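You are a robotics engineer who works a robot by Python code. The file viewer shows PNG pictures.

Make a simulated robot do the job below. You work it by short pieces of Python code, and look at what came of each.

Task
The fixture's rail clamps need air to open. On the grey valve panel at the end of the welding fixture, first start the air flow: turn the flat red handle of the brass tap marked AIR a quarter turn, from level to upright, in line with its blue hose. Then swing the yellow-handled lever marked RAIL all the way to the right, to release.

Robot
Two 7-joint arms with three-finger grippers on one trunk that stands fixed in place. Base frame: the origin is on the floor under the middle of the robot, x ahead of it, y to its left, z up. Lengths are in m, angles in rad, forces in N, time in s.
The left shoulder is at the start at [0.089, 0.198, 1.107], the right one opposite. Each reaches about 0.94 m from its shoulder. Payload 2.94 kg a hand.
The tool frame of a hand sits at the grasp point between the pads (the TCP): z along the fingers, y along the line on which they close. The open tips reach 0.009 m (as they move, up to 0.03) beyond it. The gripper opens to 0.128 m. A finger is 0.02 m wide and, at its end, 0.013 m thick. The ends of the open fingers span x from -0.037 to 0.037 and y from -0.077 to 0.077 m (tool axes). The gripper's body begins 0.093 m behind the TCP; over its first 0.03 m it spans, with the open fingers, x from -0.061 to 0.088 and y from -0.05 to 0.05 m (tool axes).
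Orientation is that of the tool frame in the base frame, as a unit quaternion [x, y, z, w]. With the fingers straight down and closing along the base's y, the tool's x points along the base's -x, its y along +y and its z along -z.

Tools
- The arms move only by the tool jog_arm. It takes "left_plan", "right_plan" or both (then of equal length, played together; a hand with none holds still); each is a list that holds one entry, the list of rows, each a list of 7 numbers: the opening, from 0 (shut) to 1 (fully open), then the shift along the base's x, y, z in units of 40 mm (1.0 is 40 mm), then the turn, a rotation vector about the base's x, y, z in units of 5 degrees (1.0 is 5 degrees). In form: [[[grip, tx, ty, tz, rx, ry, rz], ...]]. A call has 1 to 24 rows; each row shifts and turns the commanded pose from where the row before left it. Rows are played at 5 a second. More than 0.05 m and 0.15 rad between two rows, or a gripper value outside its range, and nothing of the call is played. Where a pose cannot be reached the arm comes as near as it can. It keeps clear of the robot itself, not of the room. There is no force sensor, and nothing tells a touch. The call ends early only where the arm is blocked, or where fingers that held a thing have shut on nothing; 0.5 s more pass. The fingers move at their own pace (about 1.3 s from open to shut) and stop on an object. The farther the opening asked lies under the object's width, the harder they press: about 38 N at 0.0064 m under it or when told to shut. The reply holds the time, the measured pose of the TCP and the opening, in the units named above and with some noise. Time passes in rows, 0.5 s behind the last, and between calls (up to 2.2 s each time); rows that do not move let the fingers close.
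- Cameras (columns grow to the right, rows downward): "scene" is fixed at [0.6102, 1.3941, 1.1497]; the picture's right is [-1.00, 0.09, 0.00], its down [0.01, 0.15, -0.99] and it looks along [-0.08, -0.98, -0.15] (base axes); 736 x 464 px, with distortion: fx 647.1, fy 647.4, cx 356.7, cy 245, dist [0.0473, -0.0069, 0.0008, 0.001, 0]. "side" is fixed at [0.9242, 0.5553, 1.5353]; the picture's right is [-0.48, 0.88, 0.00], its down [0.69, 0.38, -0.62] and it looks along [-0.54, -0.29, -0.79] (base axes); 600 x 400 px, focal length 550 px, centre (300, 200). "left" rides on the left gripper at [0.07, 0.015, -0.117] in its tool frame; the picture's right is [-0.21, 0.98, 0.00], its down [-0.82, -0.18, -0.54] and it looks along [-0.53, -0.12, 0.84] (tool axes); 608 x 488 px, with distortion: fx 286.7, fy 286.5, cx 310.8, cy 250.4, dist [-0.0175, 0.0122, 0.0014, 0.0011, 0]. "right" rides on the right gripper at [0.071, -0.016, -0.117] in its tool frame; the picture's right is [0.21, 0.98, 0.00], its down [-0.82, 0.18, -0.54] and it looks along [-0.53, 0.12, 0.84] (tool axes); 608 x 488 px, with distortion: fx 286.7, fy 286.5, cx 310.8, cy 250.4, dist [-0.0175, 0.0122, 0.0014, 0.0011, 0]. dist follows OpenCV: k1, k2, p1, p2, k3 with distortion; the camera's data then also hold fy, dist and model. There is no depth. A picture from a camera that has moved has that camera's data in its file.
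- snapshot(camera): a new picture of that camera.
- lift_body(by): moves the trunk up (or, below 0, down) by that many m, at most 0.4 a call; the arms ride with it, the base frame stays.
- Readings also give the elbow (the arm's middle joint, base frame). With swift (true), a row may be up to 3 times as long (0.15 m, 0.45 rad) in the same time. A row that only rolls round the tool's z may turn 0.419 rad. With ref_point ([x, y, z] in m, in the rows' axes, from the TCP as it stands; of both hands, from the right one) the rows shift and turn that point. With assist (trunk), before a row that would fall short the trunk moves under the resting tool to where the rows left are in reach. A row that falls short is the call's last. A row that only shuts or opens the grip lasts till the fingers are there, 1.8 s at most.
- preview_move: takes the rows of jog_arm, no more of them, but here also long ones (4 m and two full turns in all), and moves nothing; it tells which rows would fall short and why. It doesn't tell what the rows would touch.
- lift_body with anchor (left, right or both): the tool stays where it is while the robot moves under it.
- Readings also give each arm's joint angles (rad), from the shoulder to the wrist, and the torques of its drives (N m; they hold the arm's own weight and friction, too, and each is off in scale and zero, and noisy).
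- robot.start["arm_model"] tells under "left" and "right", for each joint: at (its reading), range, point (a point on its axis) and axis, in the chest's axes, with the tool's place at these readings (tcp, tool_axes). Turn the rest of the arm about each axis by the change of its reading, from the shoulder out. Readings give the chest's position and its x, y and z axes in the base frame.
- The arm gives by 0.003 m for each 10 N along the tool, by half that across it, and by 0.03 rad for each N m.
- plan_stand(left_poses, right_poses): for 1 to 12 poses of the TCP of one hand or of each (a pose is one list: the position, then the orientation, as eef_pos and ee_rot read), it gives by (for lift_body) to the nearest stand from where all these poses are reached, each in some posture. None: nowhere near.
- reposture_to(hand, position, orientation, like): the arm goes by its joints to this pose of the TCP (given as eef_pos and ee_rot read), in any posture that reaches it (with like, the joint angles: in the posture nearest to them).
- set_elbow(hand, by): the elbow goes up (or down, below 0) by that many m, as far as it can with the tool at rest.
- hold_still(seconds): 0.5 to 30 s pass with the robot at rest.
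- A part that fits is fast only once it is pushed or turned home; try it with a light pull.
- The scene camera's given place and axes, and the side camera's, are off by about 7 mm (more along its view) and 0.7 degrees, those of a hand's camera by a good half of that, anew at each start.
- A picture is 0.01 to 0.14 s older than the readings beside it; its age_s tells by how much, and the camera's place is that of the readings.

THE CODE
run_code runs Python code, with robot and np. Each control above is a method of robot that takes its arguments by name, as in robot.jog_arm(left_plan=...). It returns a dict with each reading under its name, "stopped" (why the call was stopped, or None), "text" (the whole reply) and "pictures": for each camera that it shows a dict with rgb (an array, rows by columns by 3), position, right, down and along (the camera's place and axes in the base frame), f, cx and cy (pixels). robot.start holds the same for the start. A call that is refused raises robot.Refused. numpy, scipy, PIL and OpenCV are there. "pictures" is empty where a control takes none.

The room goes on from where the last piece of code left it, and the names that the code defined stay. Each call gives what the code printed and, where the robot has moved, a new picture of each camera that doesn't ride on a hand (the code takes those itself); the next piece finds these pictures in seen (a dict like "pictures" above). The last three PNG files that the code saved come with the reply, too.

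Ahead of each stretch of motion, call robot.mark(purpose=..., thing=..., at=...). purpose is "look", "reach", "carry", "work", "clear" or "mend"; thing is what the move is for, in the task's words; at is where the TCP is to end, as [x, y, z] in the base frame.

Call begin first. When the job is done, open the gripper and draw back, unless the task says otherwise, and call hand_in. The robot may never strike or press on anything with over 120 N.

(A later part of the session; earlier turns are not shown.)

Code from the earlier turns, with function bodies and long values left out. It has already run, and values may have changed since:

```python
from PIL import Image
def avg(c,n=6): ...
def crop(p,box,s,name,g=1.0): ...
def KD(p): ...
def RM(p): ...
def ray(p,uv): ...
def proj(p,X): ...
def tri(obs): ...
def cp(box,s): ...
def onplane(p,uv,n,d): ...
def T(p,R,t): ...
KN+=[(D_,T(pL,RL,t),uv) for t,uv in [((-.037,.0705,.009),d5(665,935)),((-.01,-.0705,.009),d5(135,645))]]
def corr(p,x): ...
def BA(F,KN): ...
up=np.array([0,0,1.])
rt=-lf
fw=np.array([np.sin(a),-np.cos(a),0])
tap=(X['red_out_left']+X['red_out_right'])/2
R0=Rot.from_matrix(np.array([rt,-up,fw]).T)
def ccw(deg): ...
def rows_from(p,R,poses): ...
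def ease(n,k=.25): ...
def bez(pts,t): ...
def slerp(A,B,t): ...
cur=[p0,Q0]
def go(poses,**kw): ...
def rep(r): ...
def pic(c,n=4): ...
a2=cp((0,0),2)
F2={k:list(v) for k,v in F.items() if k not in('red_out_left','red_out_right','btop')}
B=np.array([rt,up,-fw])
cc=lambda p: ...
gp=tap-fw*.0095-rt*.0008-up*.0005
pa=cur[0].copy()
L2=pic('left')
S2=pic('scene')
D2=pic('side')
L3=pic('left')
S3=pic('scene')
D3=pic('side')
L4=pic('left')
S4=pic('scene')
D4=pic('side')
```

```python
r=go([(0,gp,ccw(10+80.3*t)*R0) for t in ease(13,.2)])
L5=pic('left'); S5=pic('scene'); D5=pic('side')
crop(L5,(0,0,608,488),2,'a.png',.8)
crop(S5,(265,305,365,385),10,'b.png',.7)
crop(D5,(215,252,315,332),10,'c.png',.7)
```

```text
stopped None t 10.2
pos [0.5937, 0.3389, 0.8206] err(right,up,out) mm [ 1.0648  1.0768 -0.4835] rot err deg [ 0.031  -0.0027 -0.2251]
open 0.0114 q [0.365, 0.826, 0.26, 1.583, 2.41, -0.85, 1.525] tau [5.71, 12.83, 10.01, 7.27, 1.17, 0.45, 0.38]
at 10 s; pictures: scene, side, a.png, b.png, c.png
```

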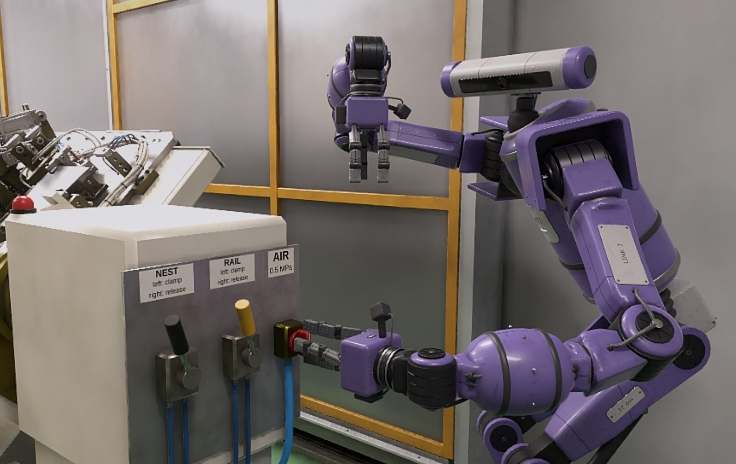

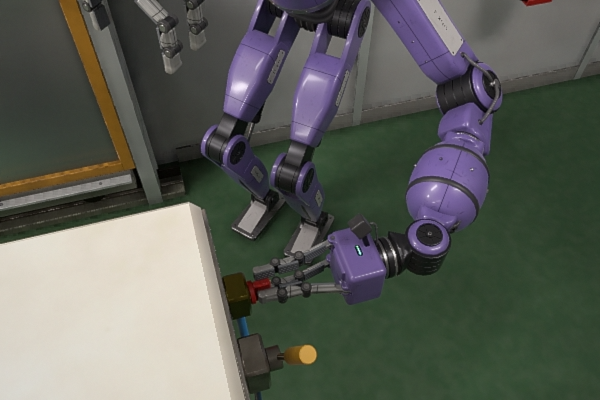

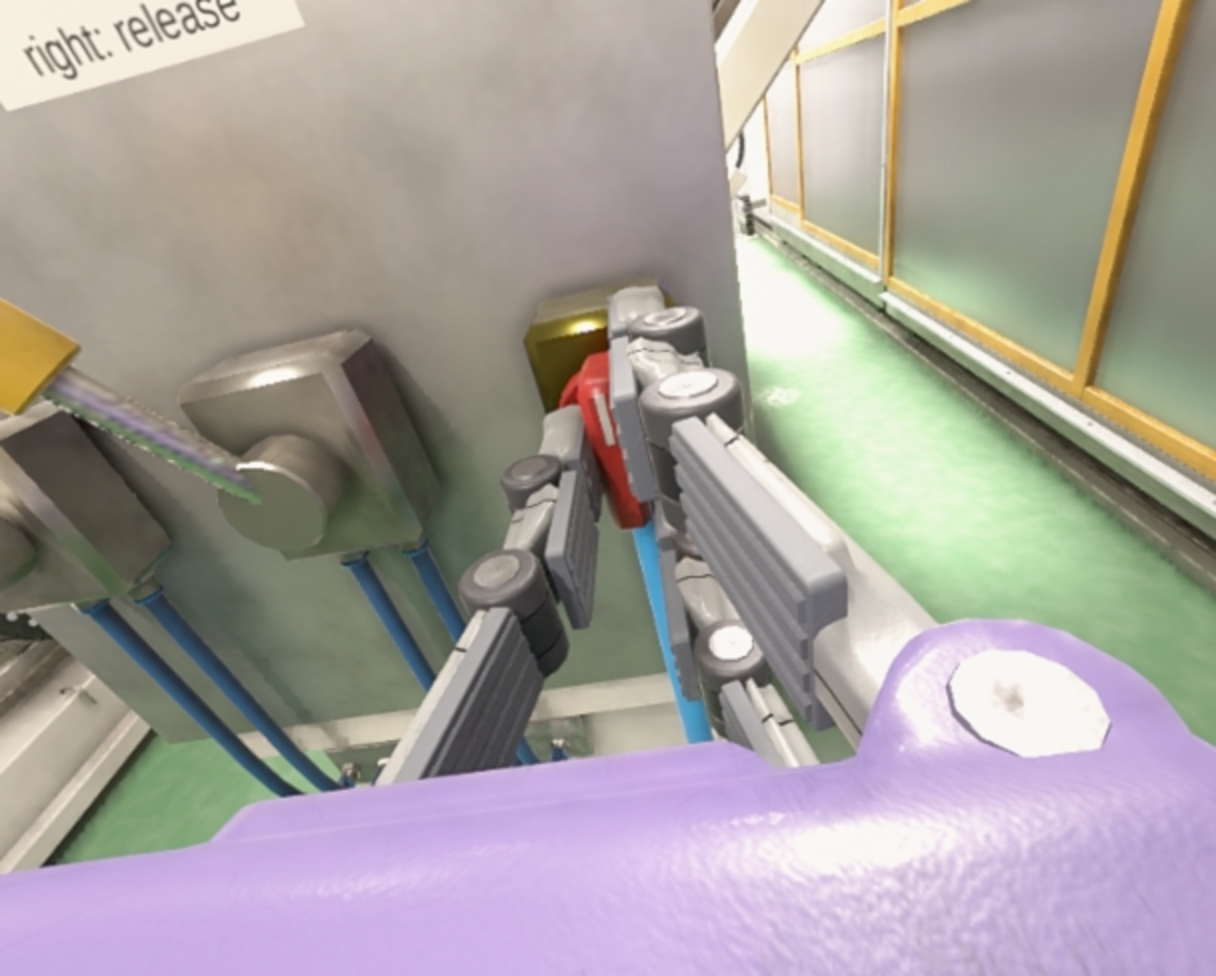

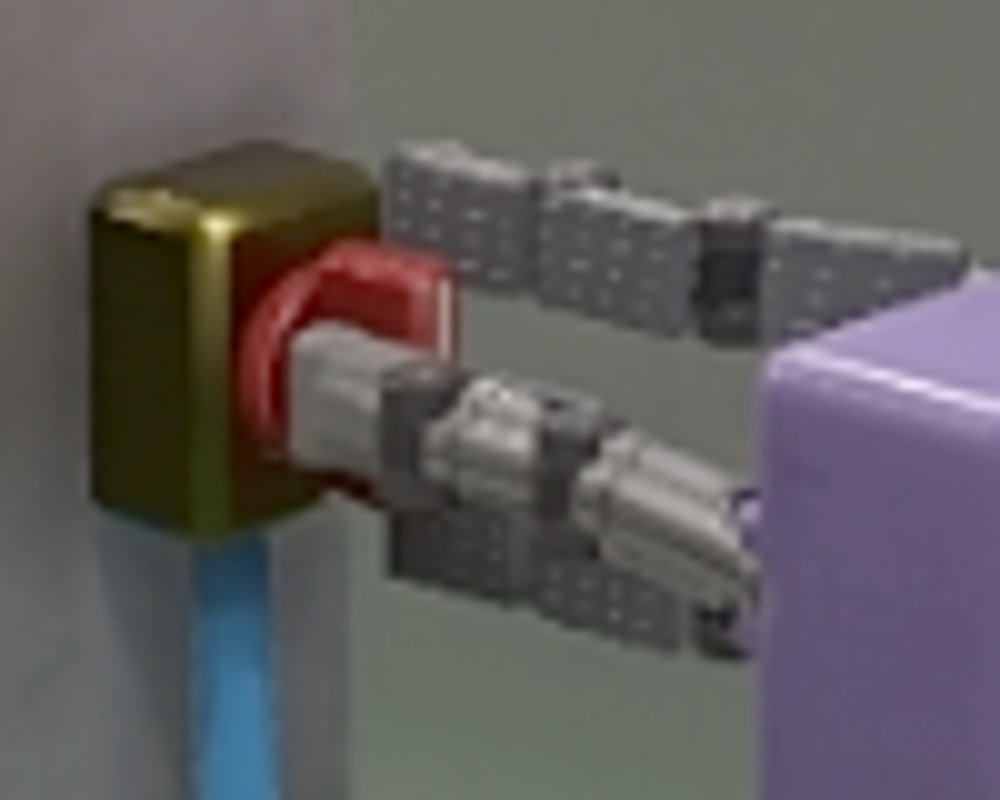

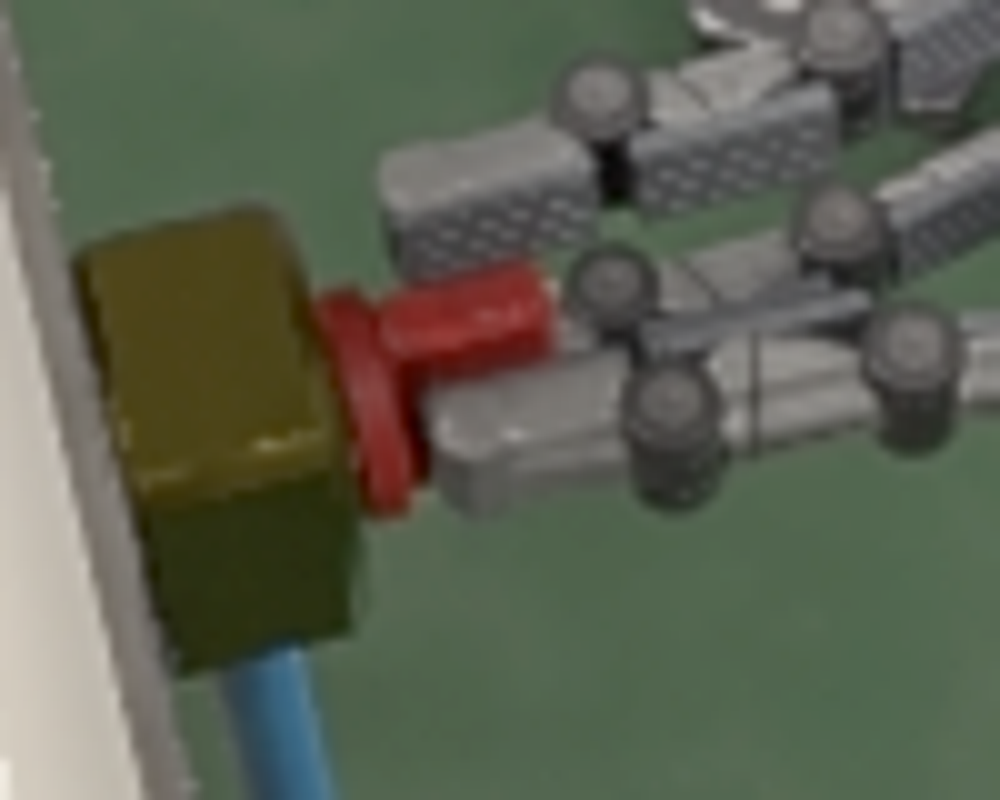

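```python
F2['hubface'].append((L5,a2(272,505)))
C,X3,fun=BA(F2,KN)
for k in ['ytop','ybot','hubface']: print(k,B@(X3[k]-tap))
hub=X3['hubface'].copy(); hub[2]=.8197
ym=(X3['ytop']+X3['ybot'])/2
v=B@(X3['ytop']-hub); ang0=np.degrees(np.arctan2(-v[0],v[1])); print(ang0,B@(ym-hub))
lg=ym-fw*.018
back=gp-fw*.035
R90=cur[1]; RLv=ccw(90+ang0)*R0
clearp=[(.28,gp,R90)]+[(.28,gp+(back-gp)*t,R90) for t in ease(3,.3)]
ts=np.linspace(0,1,400); pts=np.array([bez([back,back-fw*.04,lg-fw*.095,lg-fw*.06,lg],t) for t in ts])
sl=np.r_[0,np.cumsum(np.linalg.norm(np.diff(pts,axis=0),axis=1))]; print(sl[-1])
def at(s): return np.array([np.interp(s*sl[-1],sl,pts[:,i]) for i in range(3)])
def pose(s): return (.28+.17*min(1,s*2),at(s),slerp(R90,RLv,min(1,s*1.35)))
reachp=[pose(s) for s in ease(13,.3)]
axis=np.array([X3['ybot']+(X3['ytop']-X3['ybot'])*t for t in np.linspace(0,1,20)])
for s in np.linspace(.4,1,16):
    g,p,Q=pose(s); h=g*.064
    fp=[(x,sg*(h+dy),z) for sg,xs in [(1,(-.037,-.027,-.017,.017,.027,.037)),(-1,(-.01,0,.01))] for x in xs for dy in (0,.007,.014) for z in (.031,.02,.01,0)]
    W=p+Q.apply(fp); print(round(s,2),B@(p-lg),round(np.linalg.norm(W[:,None]-axis[None],axis=2).min()-.011,4))
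print(robot.preview_move(left_plan=[rows_from(cur[0],cur[1],clearp+reachp+[(.2,hub+ccw(-d).apply(lg-hub),ccw(-d)*RLv) for d in (15,30,45,60)])])['text'])
```

```text
ytop [-0.1518  0.0994  0.0094]
ybot [-0.1289  0.0491 -0.0039]
hubface [-0.1054 -0.0001 -0.0157]
24.936398002408612 [-0.0349  0.0746  0.0185]
0.22201454796212378
0.4 [ 0.075  -0.0402  0.0657] 0.0539
0.44 [ 0.0673 -0.036   0.067 ] 0.0522
0.48 [ 0.0595 -0.0319  0.0679] 0.0512
0.52 [ 0.0517 -0.0277  0.0683] 0.0503
0.56 [ 0.0439 -0.0235  0.0681] 0.0488
0.6 [ 0.0361 -0.0193  0.0671] 0.0465
0.64 [ 0.0284 -0.0152  0.0652] 0.0438
0.68 [ 0.0211 -0.0113  0.0621] 0.0406
0.72 [ 0.0144 -0.0077  0.0575] 0.0369
0.76 [ 0.0089 -0.0048  0.0513] 0.0323
0.8 [ 0.0048 -0.0026  0.0437] 0.0274
0.84 [ 0.0023 -0.0012  0.0353] 0.0228
0.88 [ 0.0009 -0.0005  0.0266] 0.0191
0.92 [ 0.0003 -0.0001  0.0178] 0.0178
0.96 [ 0.     -0.      0.0089] 0.0176
1.0 [0. 0. 0.] 0.0176
every row is in reach
at 10 s; pictures: scene, side
```

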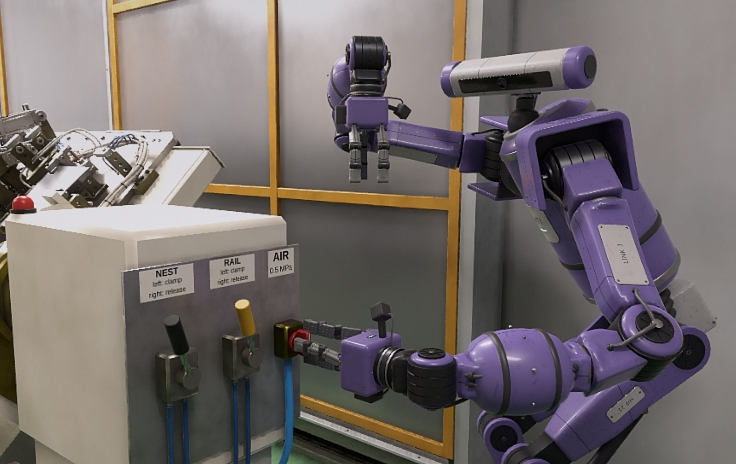

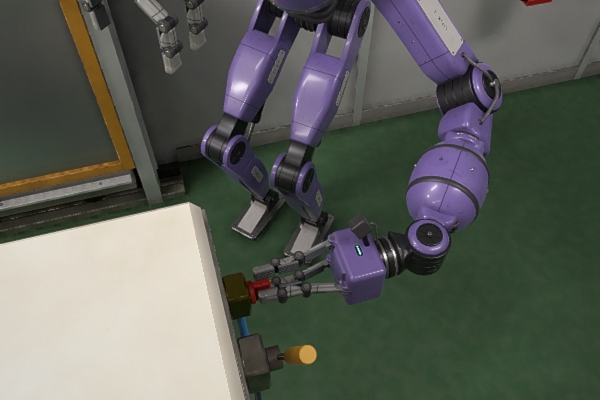

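```python
robot.mark(purpose='clear',thing='red handle of the AIR tap',at=[float(v) for v in back])
r=go(clearp)
L6=pic('left',2)
assert r['stopped'] is None
robot.mark(purpose='reach',thing='yellow-handled RAIL lever',at=[float(v) for v in lg])
r=go(reachp)
L7=pic('left'); S7=pic('scene'); D7=pic('side')
Image.fromarray(np.hstack([L6['rgb'],L7['rgb']])).resize((1824,732),Image.BICUBIC).save('a.png')
crop(S7,(200,275,340,385),7,'b.png',.7)
crop(D7,(215,265,375,400),7,'c.png',.7)
```

```text
stopped None t 11.9
pos [0.5681, 0.3653, 0.8201] err(right,up,out) mm [0.4991 0.5768 1.286 ] rot err deg [-0.4003  0.102   0.2165]
open 0.0361 q [0.293, 0.831, 0.323, 1.585, 2.438, -0.909, 1.515] tau [6.88, 12.83, 11.5, 9.81, 2.29, -0.08, -0.02]
stopped None t 14.8
pos [0.6843, 0.4458, 0.8933] err(right,up,out) mm [ 0.9385 -0.9687 -0.2088] rot err deg [-0.1357 -0.2058  0.2535]
open 0.0581 q [0.696, 1.002, 0.278, 1.124, 2.412, -1.117, 2.042] tau [14.17, 17.34, 10.81, 9.05, 2.24, 0.1, 0.0]
at 15 s; pictures: scene, side, a.png, b.png, c.png
```

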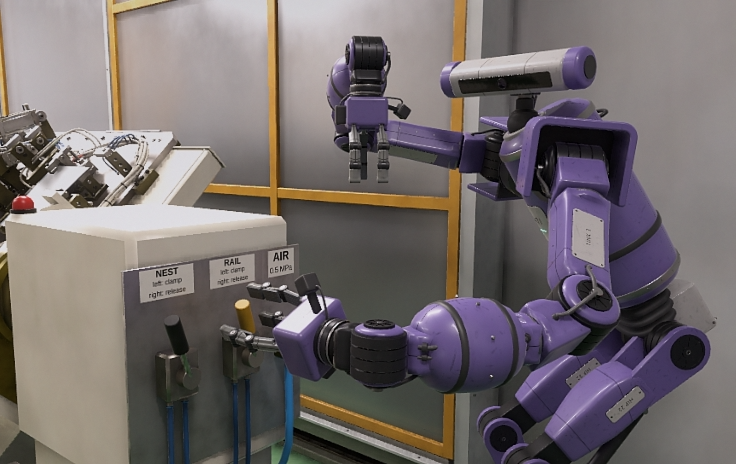

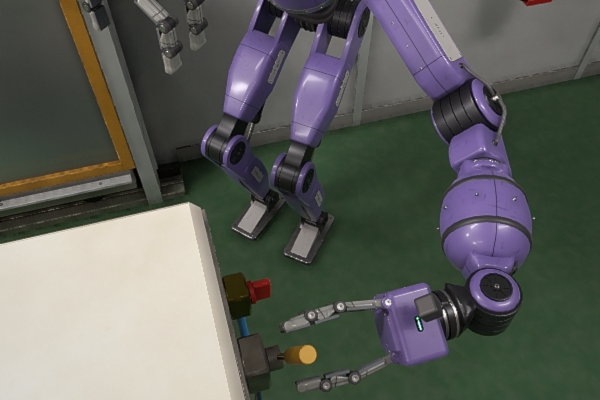

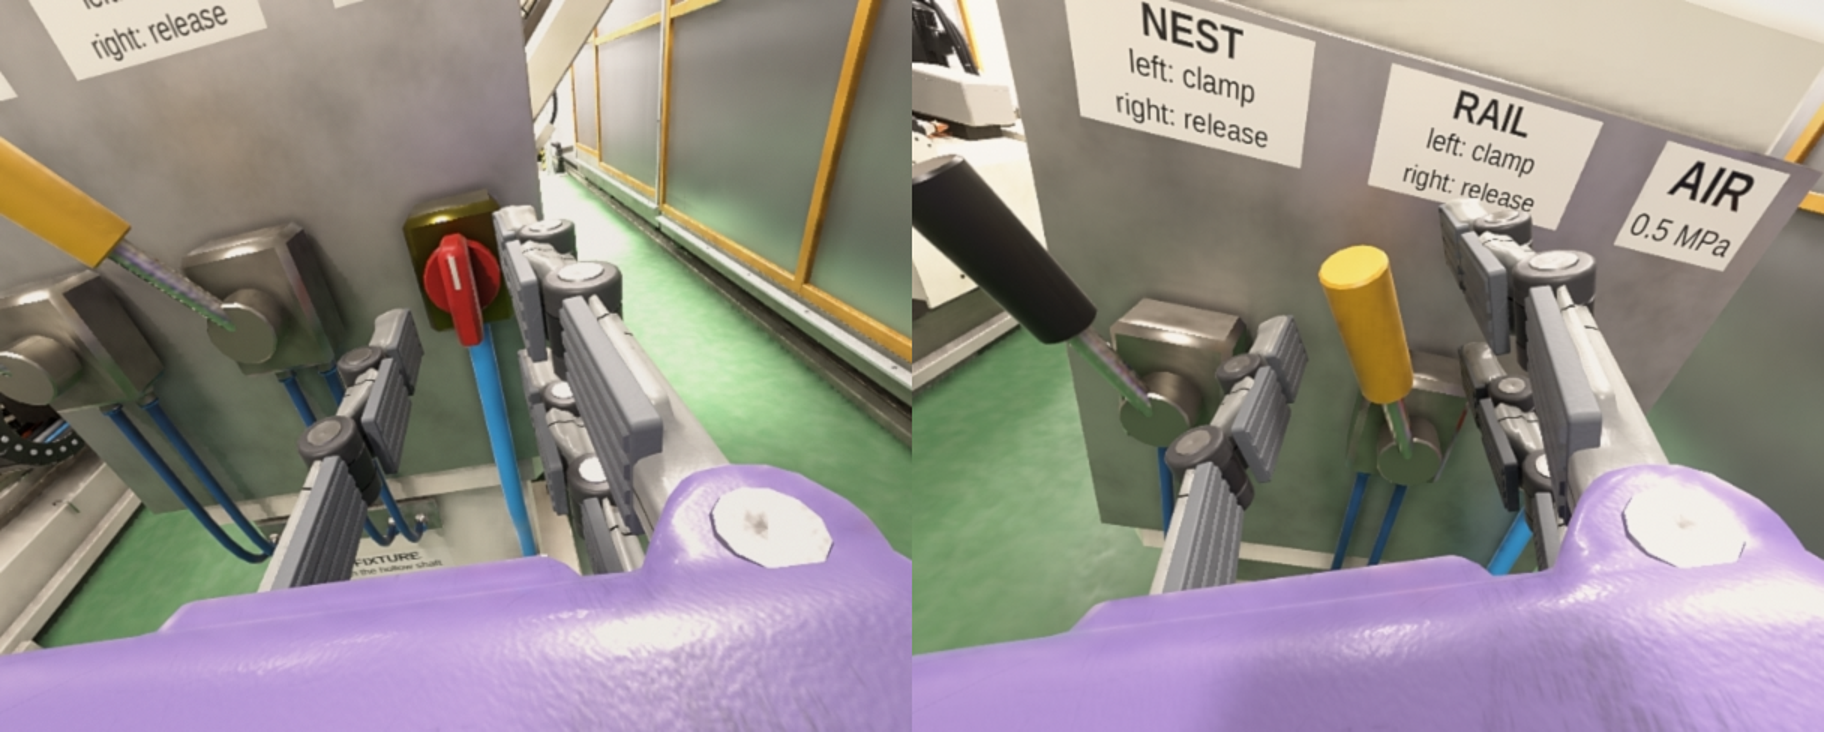

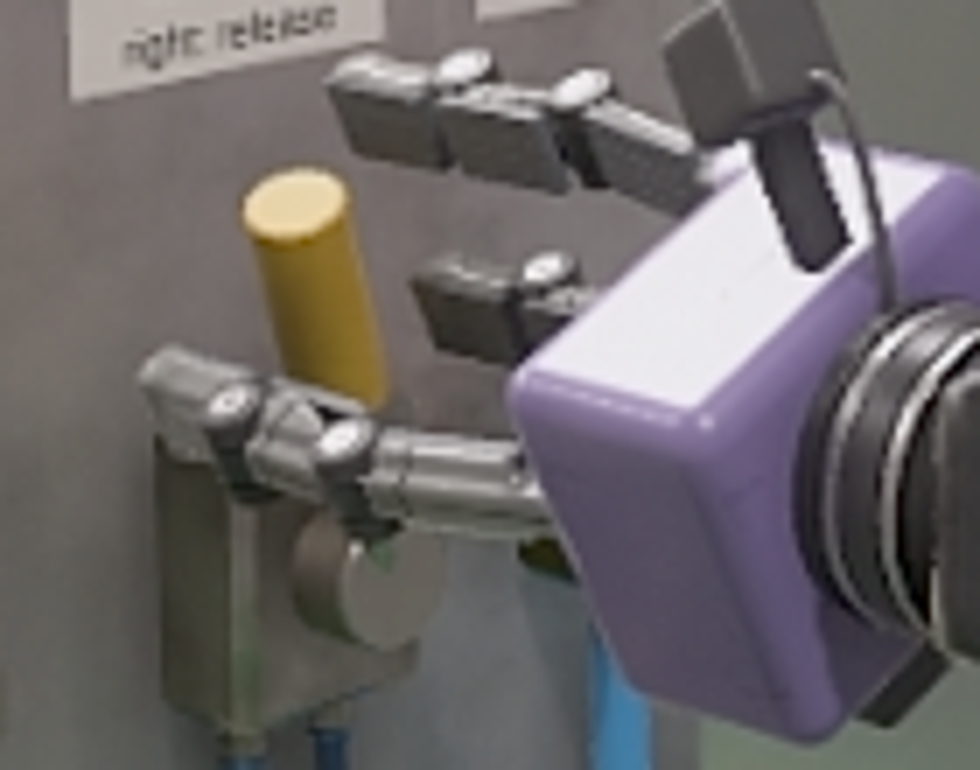

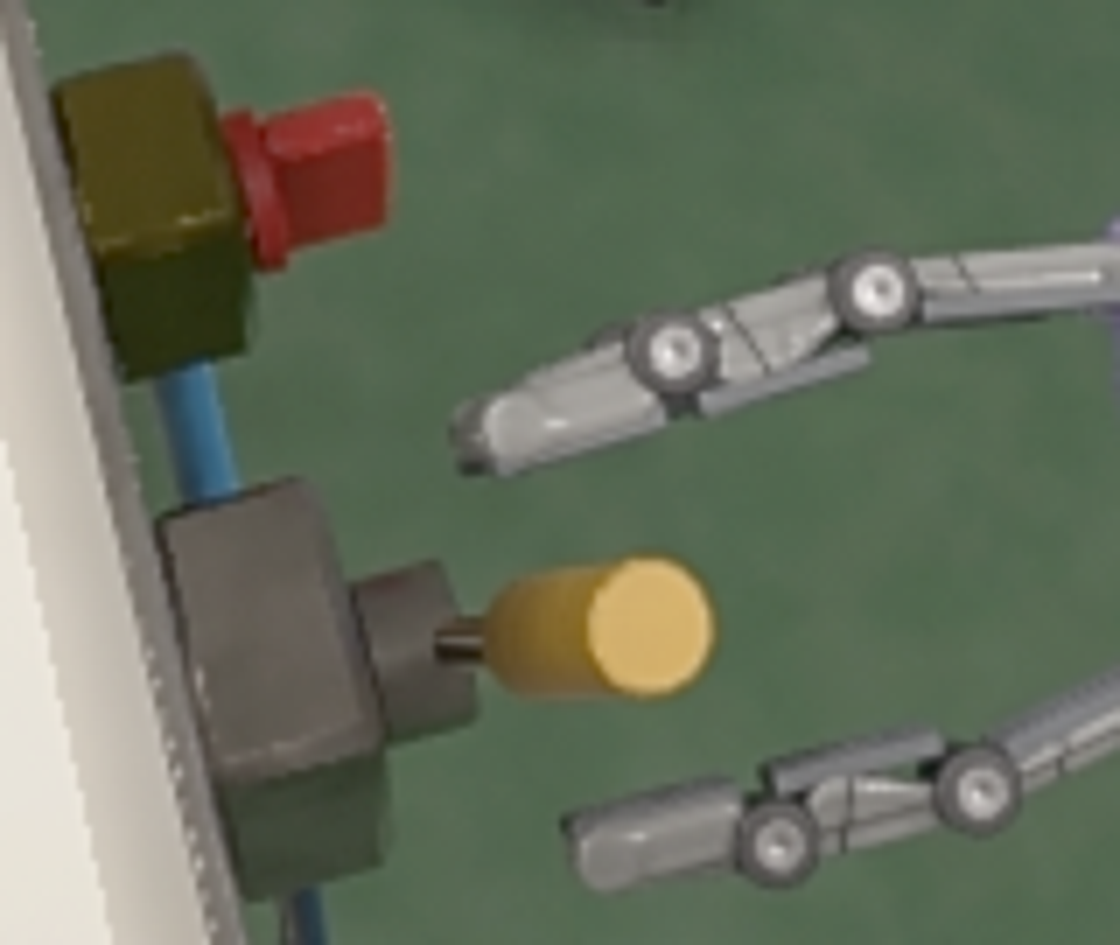

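```python
G=.12
r=go([(G,lg,RLv)])
assert .017<r['left_opening']<.028
def lev(d,g=G): return (g,hub+ccw(-d).apply(lg-hub),ccw(-d)*RLv)
robot.mark(purpose='work',thing='yellow-handled RAIL lever',at=[float(v) for v in lev(50)[1]])
L8=pic('left',2)
r=go([lev(47*t) for t in ease(12,.3)])
L9=pic('left'); S9=pic('scene'); D9=pic('side')
Image.fromarray(np.hstack([L8['rgb'],L9['rgb']])).resize((1824,732),Image.BICUBIC).save('a.png')
crop(S9,(200,275,340,385),7,'b.png',.7)
crop(D9,(215,265,375,400),7,'c.png',.7)
```

```text
stopped None t 16.0
pos [0.6842, 0.446, 0.8934] err(right,up,out) mm [ 0.8678 -0.8687  0.0033] rot err deg [-0.0834 -0.239   0.1271]
open 0.0218 q [0.695, 1.002, 0.279, 1.126, 2.41, -1.114, 2.042] tau [14.53, 16.69, 11.2, 9.53, 2.4, 0.39, -0.09]
stopped None t 18.8
pos [0.639, 0.4005, 0.8941] err(right,up,out) mm [-0.6329 -1.9822 -0.2088] rot err deg [-0.423   0.2999  0.4614]
open 0.0218 q [0.539, 0.853, 0.452, 1.452, 2.213, -1.044, 1.398] tau [14.42, 15.19, 10.67, 14.64, 3.64, -0.11, -0.39]
at 19 s; pictures: scene, side, a.png, b.png, c.png
```

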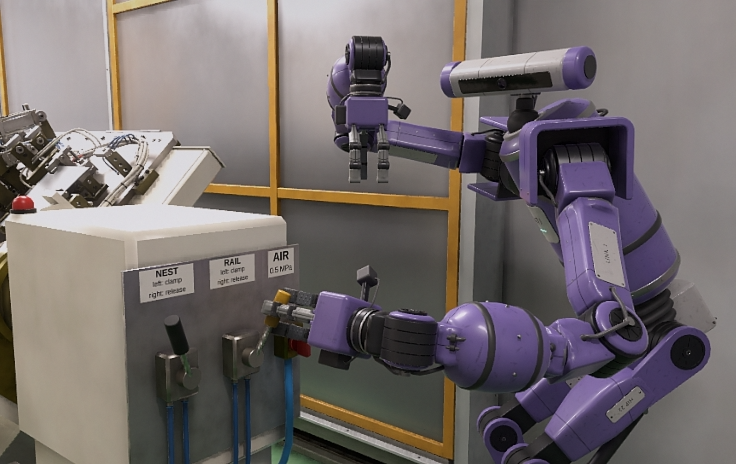

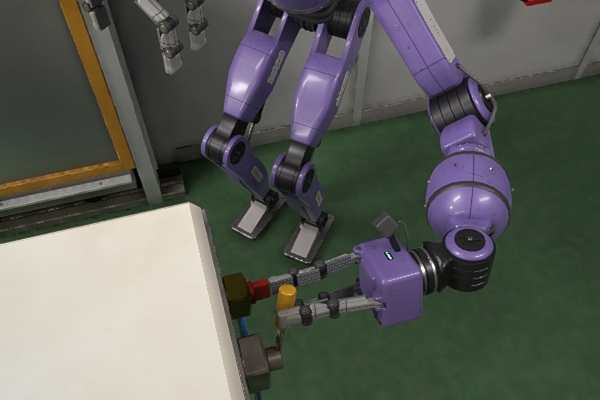

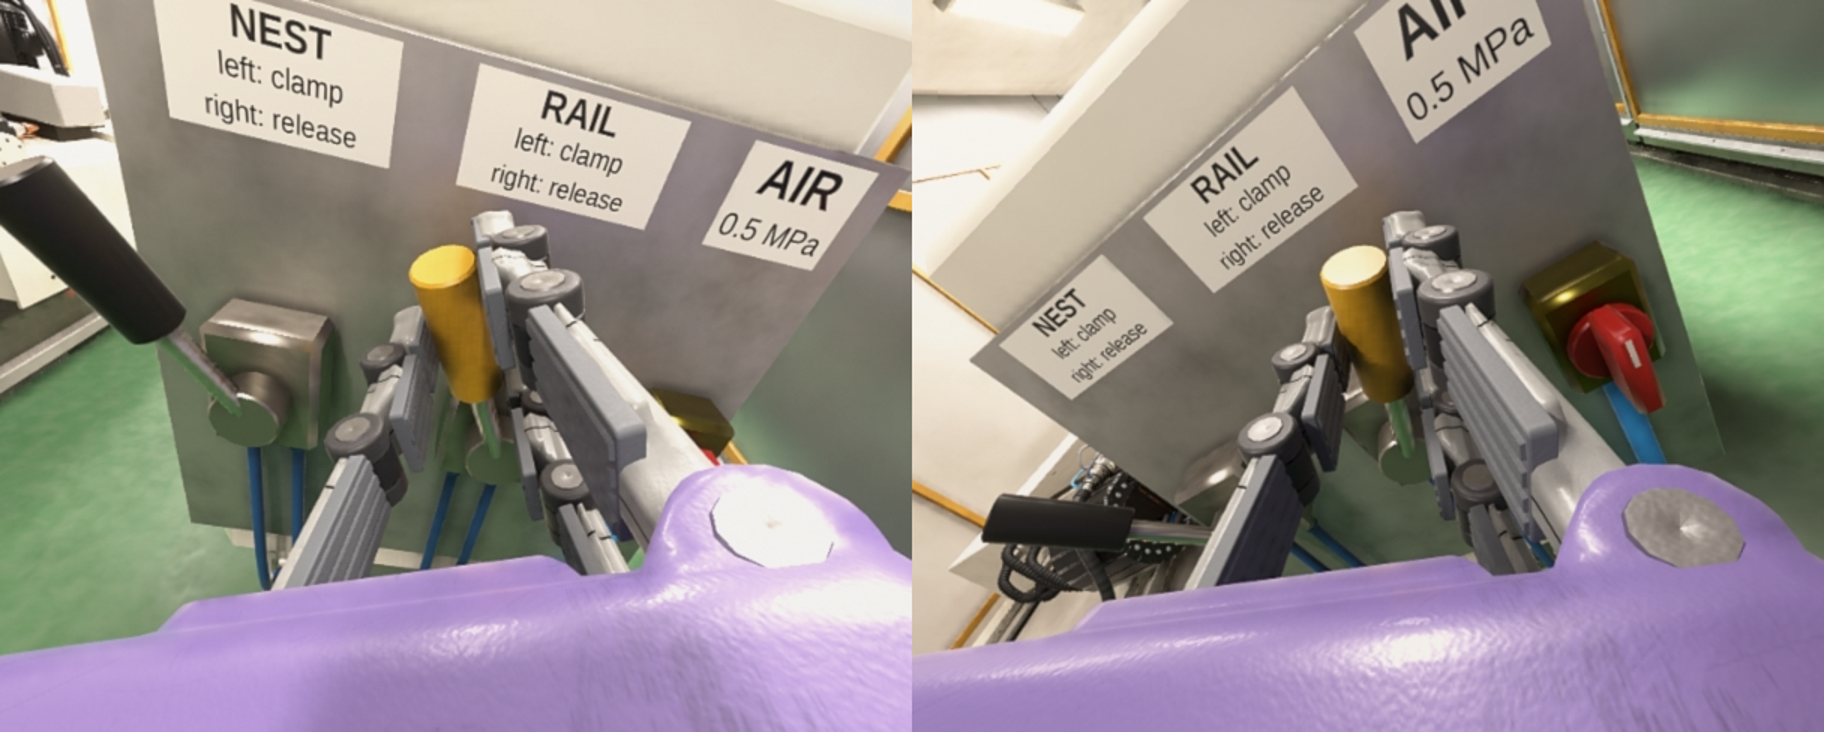

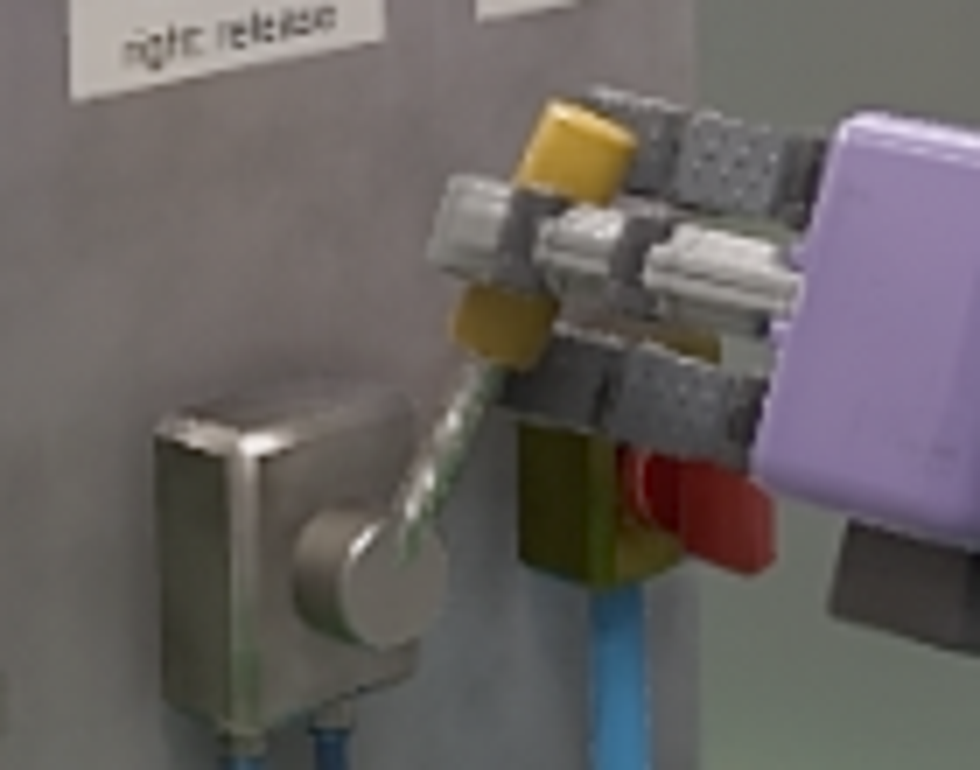

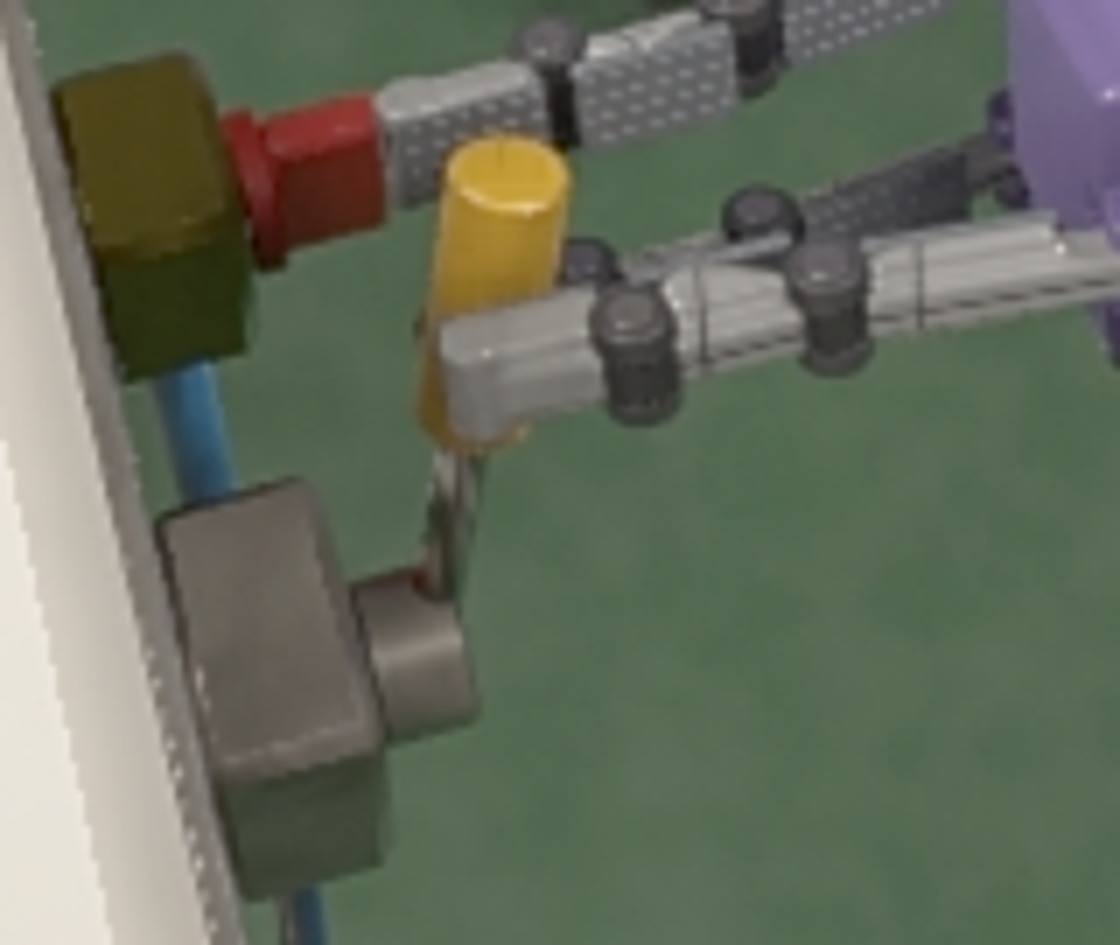

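```python
r9=r
r=go([lev(d) for d in (49.5,51.5,53)])
L10=pic('left'); S10=pic('scene'); D10=pic('side')
for q in (r9,r):
    v=B@(np.array(q['left_eef_pos'])-hub); print(np.degrees(np.arctan2(v[0],v[1])),np.hypot(v[0],v[1]))
Image.fromarray(np.hstack([L9['rgb'],L10['rgb']])).resize((1824,732),Image.BICUBIC).save('a.png')
crop(S10,(200,275,340,385),7,'b.png',.7)
crop(D10,(215,265,375,400),7,'c.png',.7)
for d in (0,44,46,48,50,52,54):
    Y=hub+ccw(-d).apply(X3['ytop']-hub); print(d,(proj(cc(D10),Y)[0]+.5-[215,265])*7,(proj(cc(S10),Y)[0]+.5-[200,275])*7)
```

```text
stopped None t 19.7
pos [0.6367, 0.3983, 0.8921] err(right,up,out) mm [-5.2667 -0.3514 -0.1381] rot err deg [-0.1907 -0.1611  2.3033]
open 0.0222 q [0.534, 0.836, 0.464, 1.466, 2.199, -1.051, 1.332] tau [11.82, 14.08, 9.14, 15.65, 2.8, -1.54, -1.3]
22.02630777265785 0.08025788208071731
24.687586387437108 0.07968314366670992
0 [654.4551 623.461 ] [295.5056 204.8362]
44 [519.0657 187.2414] [579.4274 119.0846]
46 [513.6857 173.4799] [591.1845 122.0674]
48 [508.4406 160.4099] [602.7285 125.6091]
50 [503.3364 148.0414] [614.0481 129.7009]
52 [498.3788 136.3828] [625.1322 134.3334]
54 [493.5728 125.4411] [635.9702 139.4969]
at 20 s; pictures: scene, side, a.png, b.png, c.png
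```

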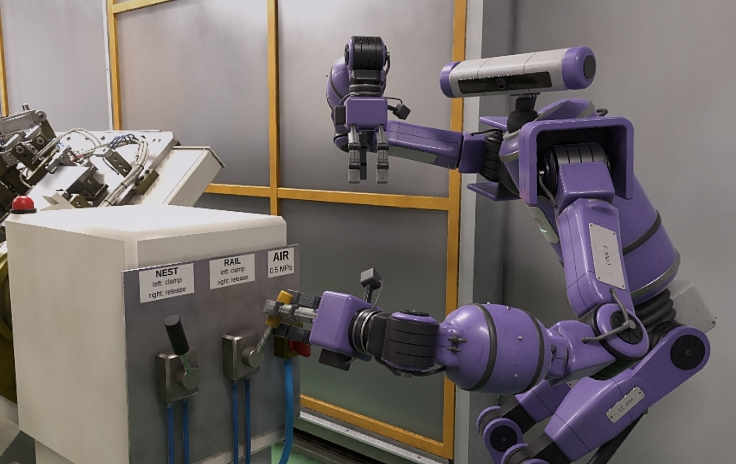

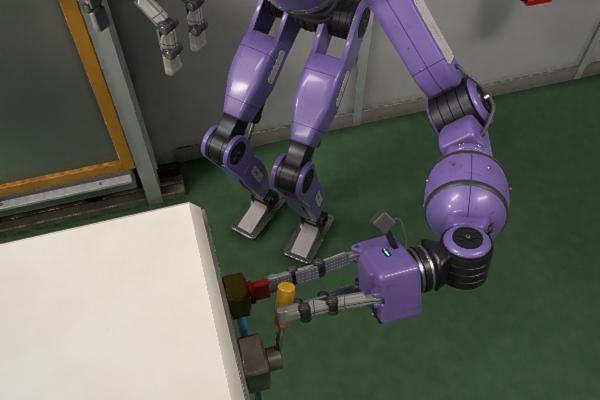

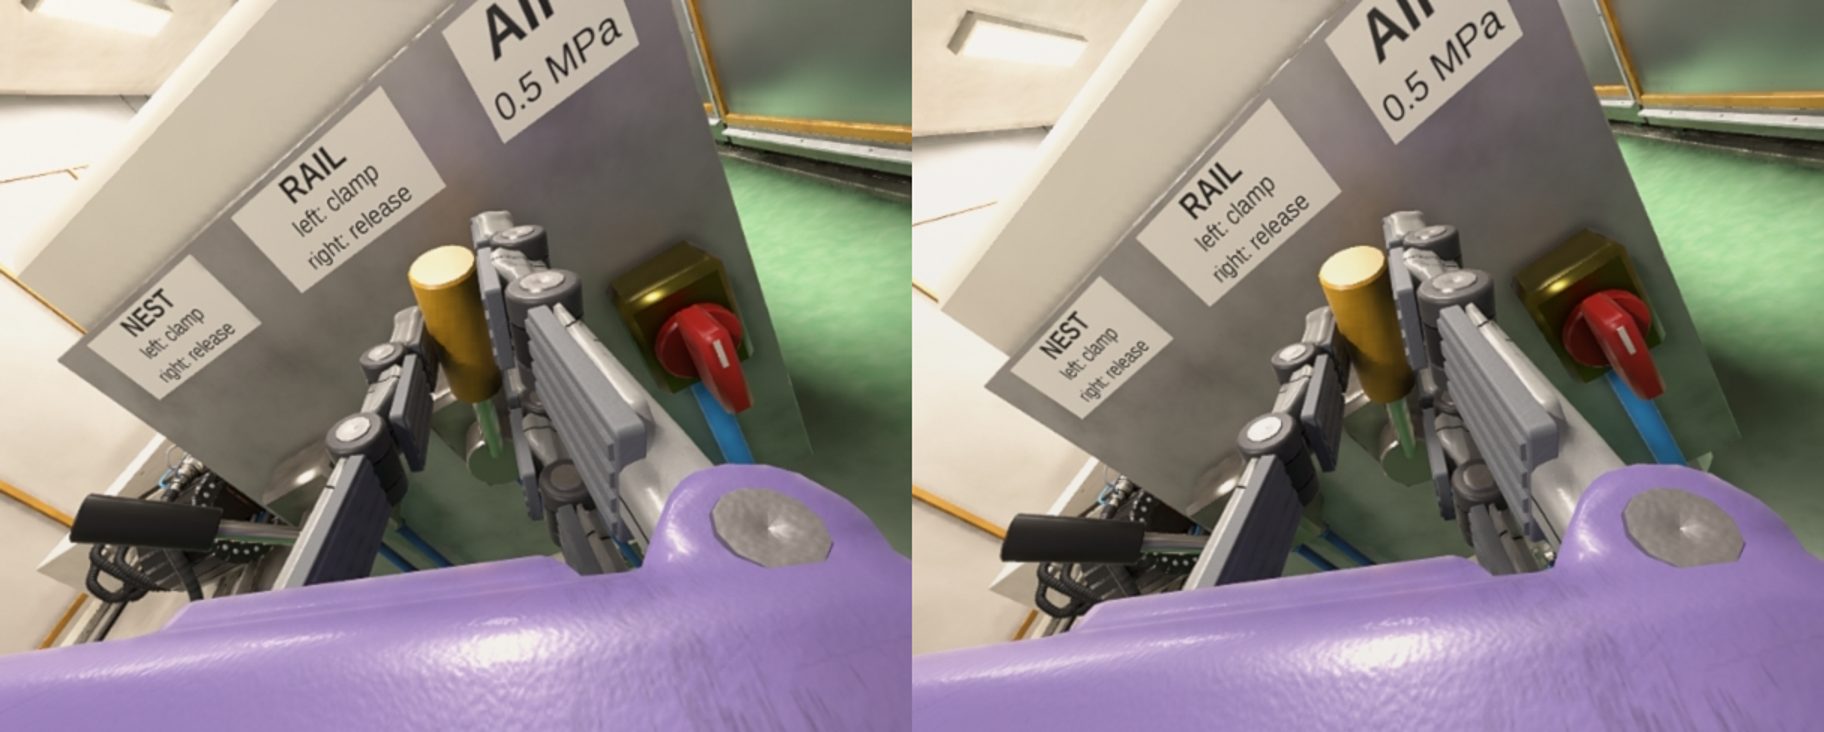

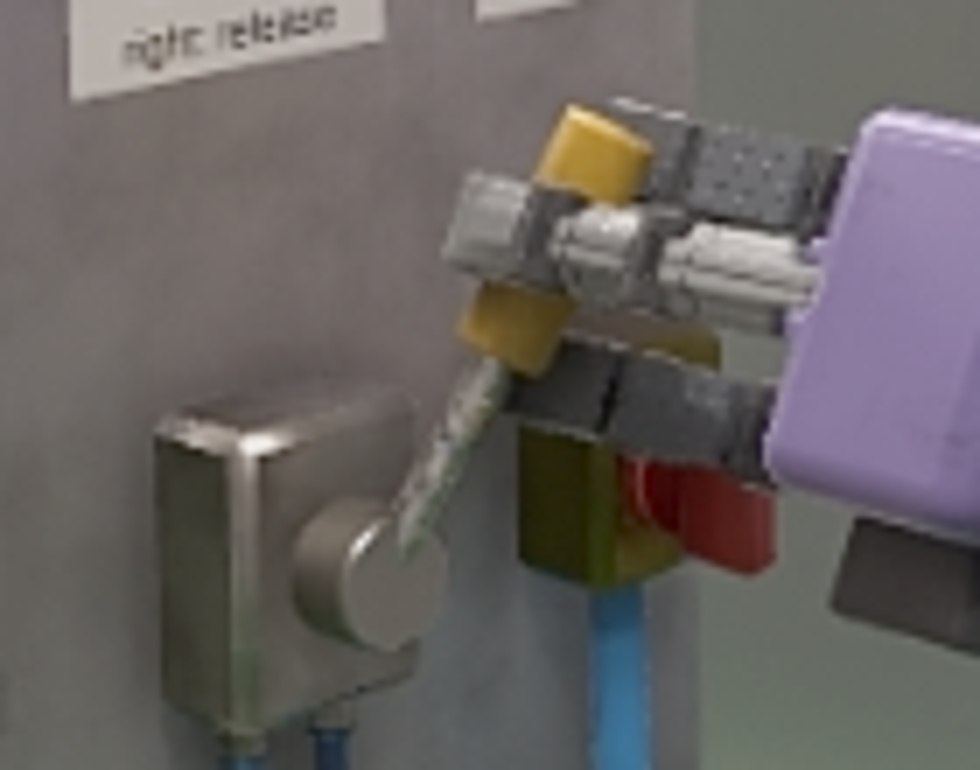

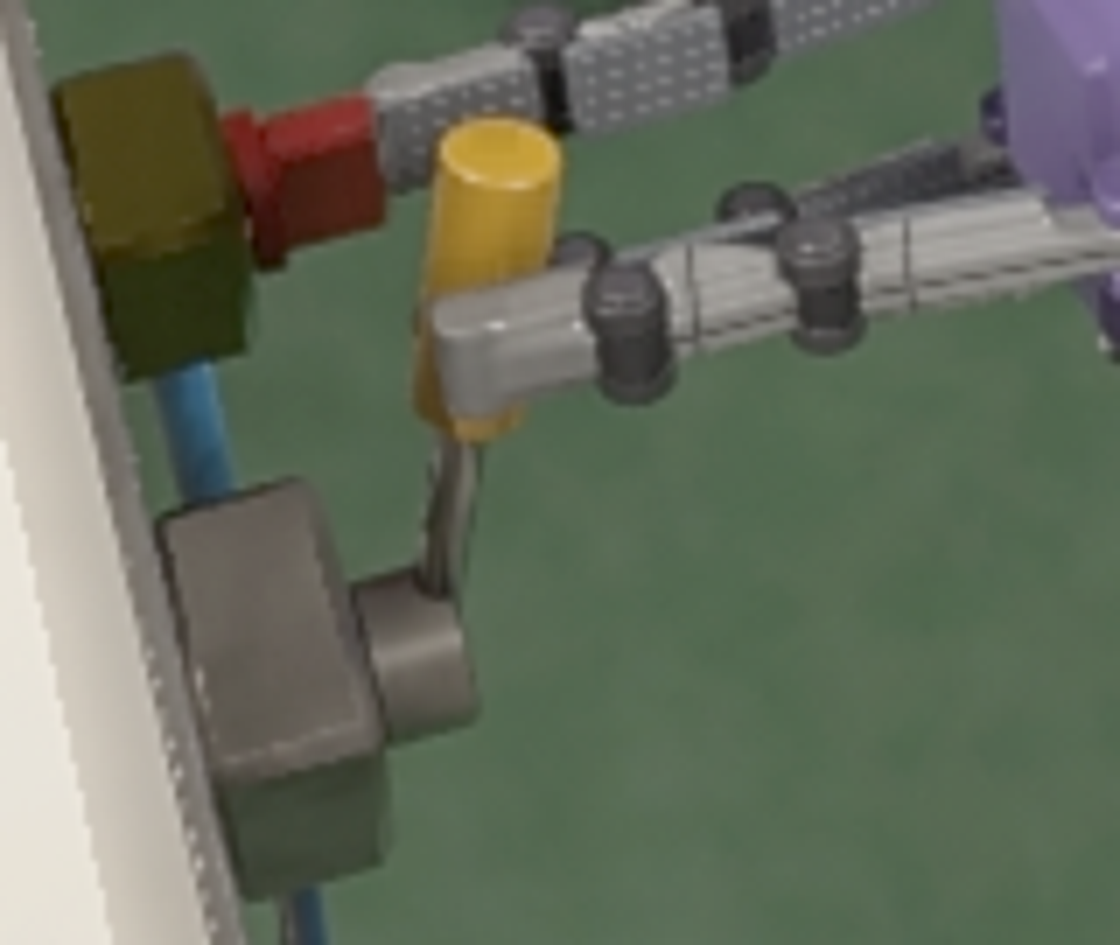

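```python
g,pe,Qe=lev(50.5,.38)
end=pe-fw*.14
robot.mark(purpose='clear',thing='yellow-handled RAIL lever',at=[float(v) for v in end])
r=go([(.38,cur[0].copy(),cur[1])]+[(.38+.62*max(0,(t-.4)/.6),cur[0]+(pe-cur[0])*min(1,t*4)+(end-pe)*t,slerp(cur[1],Qe,min(1,t*4))) for t in ease(10,.3)])
L11=pic('left'); S11=pic('scene'); D11=pic('side'); R11=pic('right')
crop(L11,(0,0,608,488),2,'a.png',.8)
crop(S11,(130,240,340,400),5,'b.png',.7)
crop(D11,(215,265,375,400),7,'c.png',.7)
```

```text
stopped None t 22.6
pos [0.5361, 0.4963, 0.8934] err(right,up,out) mm [-0.2182 -0.6636  0.2933] rot err deg [-0.1324 -0.1459  0.1421]
open 0.1275 q [0.33, 0.874, 0.681, 1.372, 2.346, -1.288, 1.246] tau [5.32, 16.07, 11.54, 8.34, 2.63, 0.24, 0.11]
at 23 s; pictures: scene, side, a.png, b.png, c.png
```

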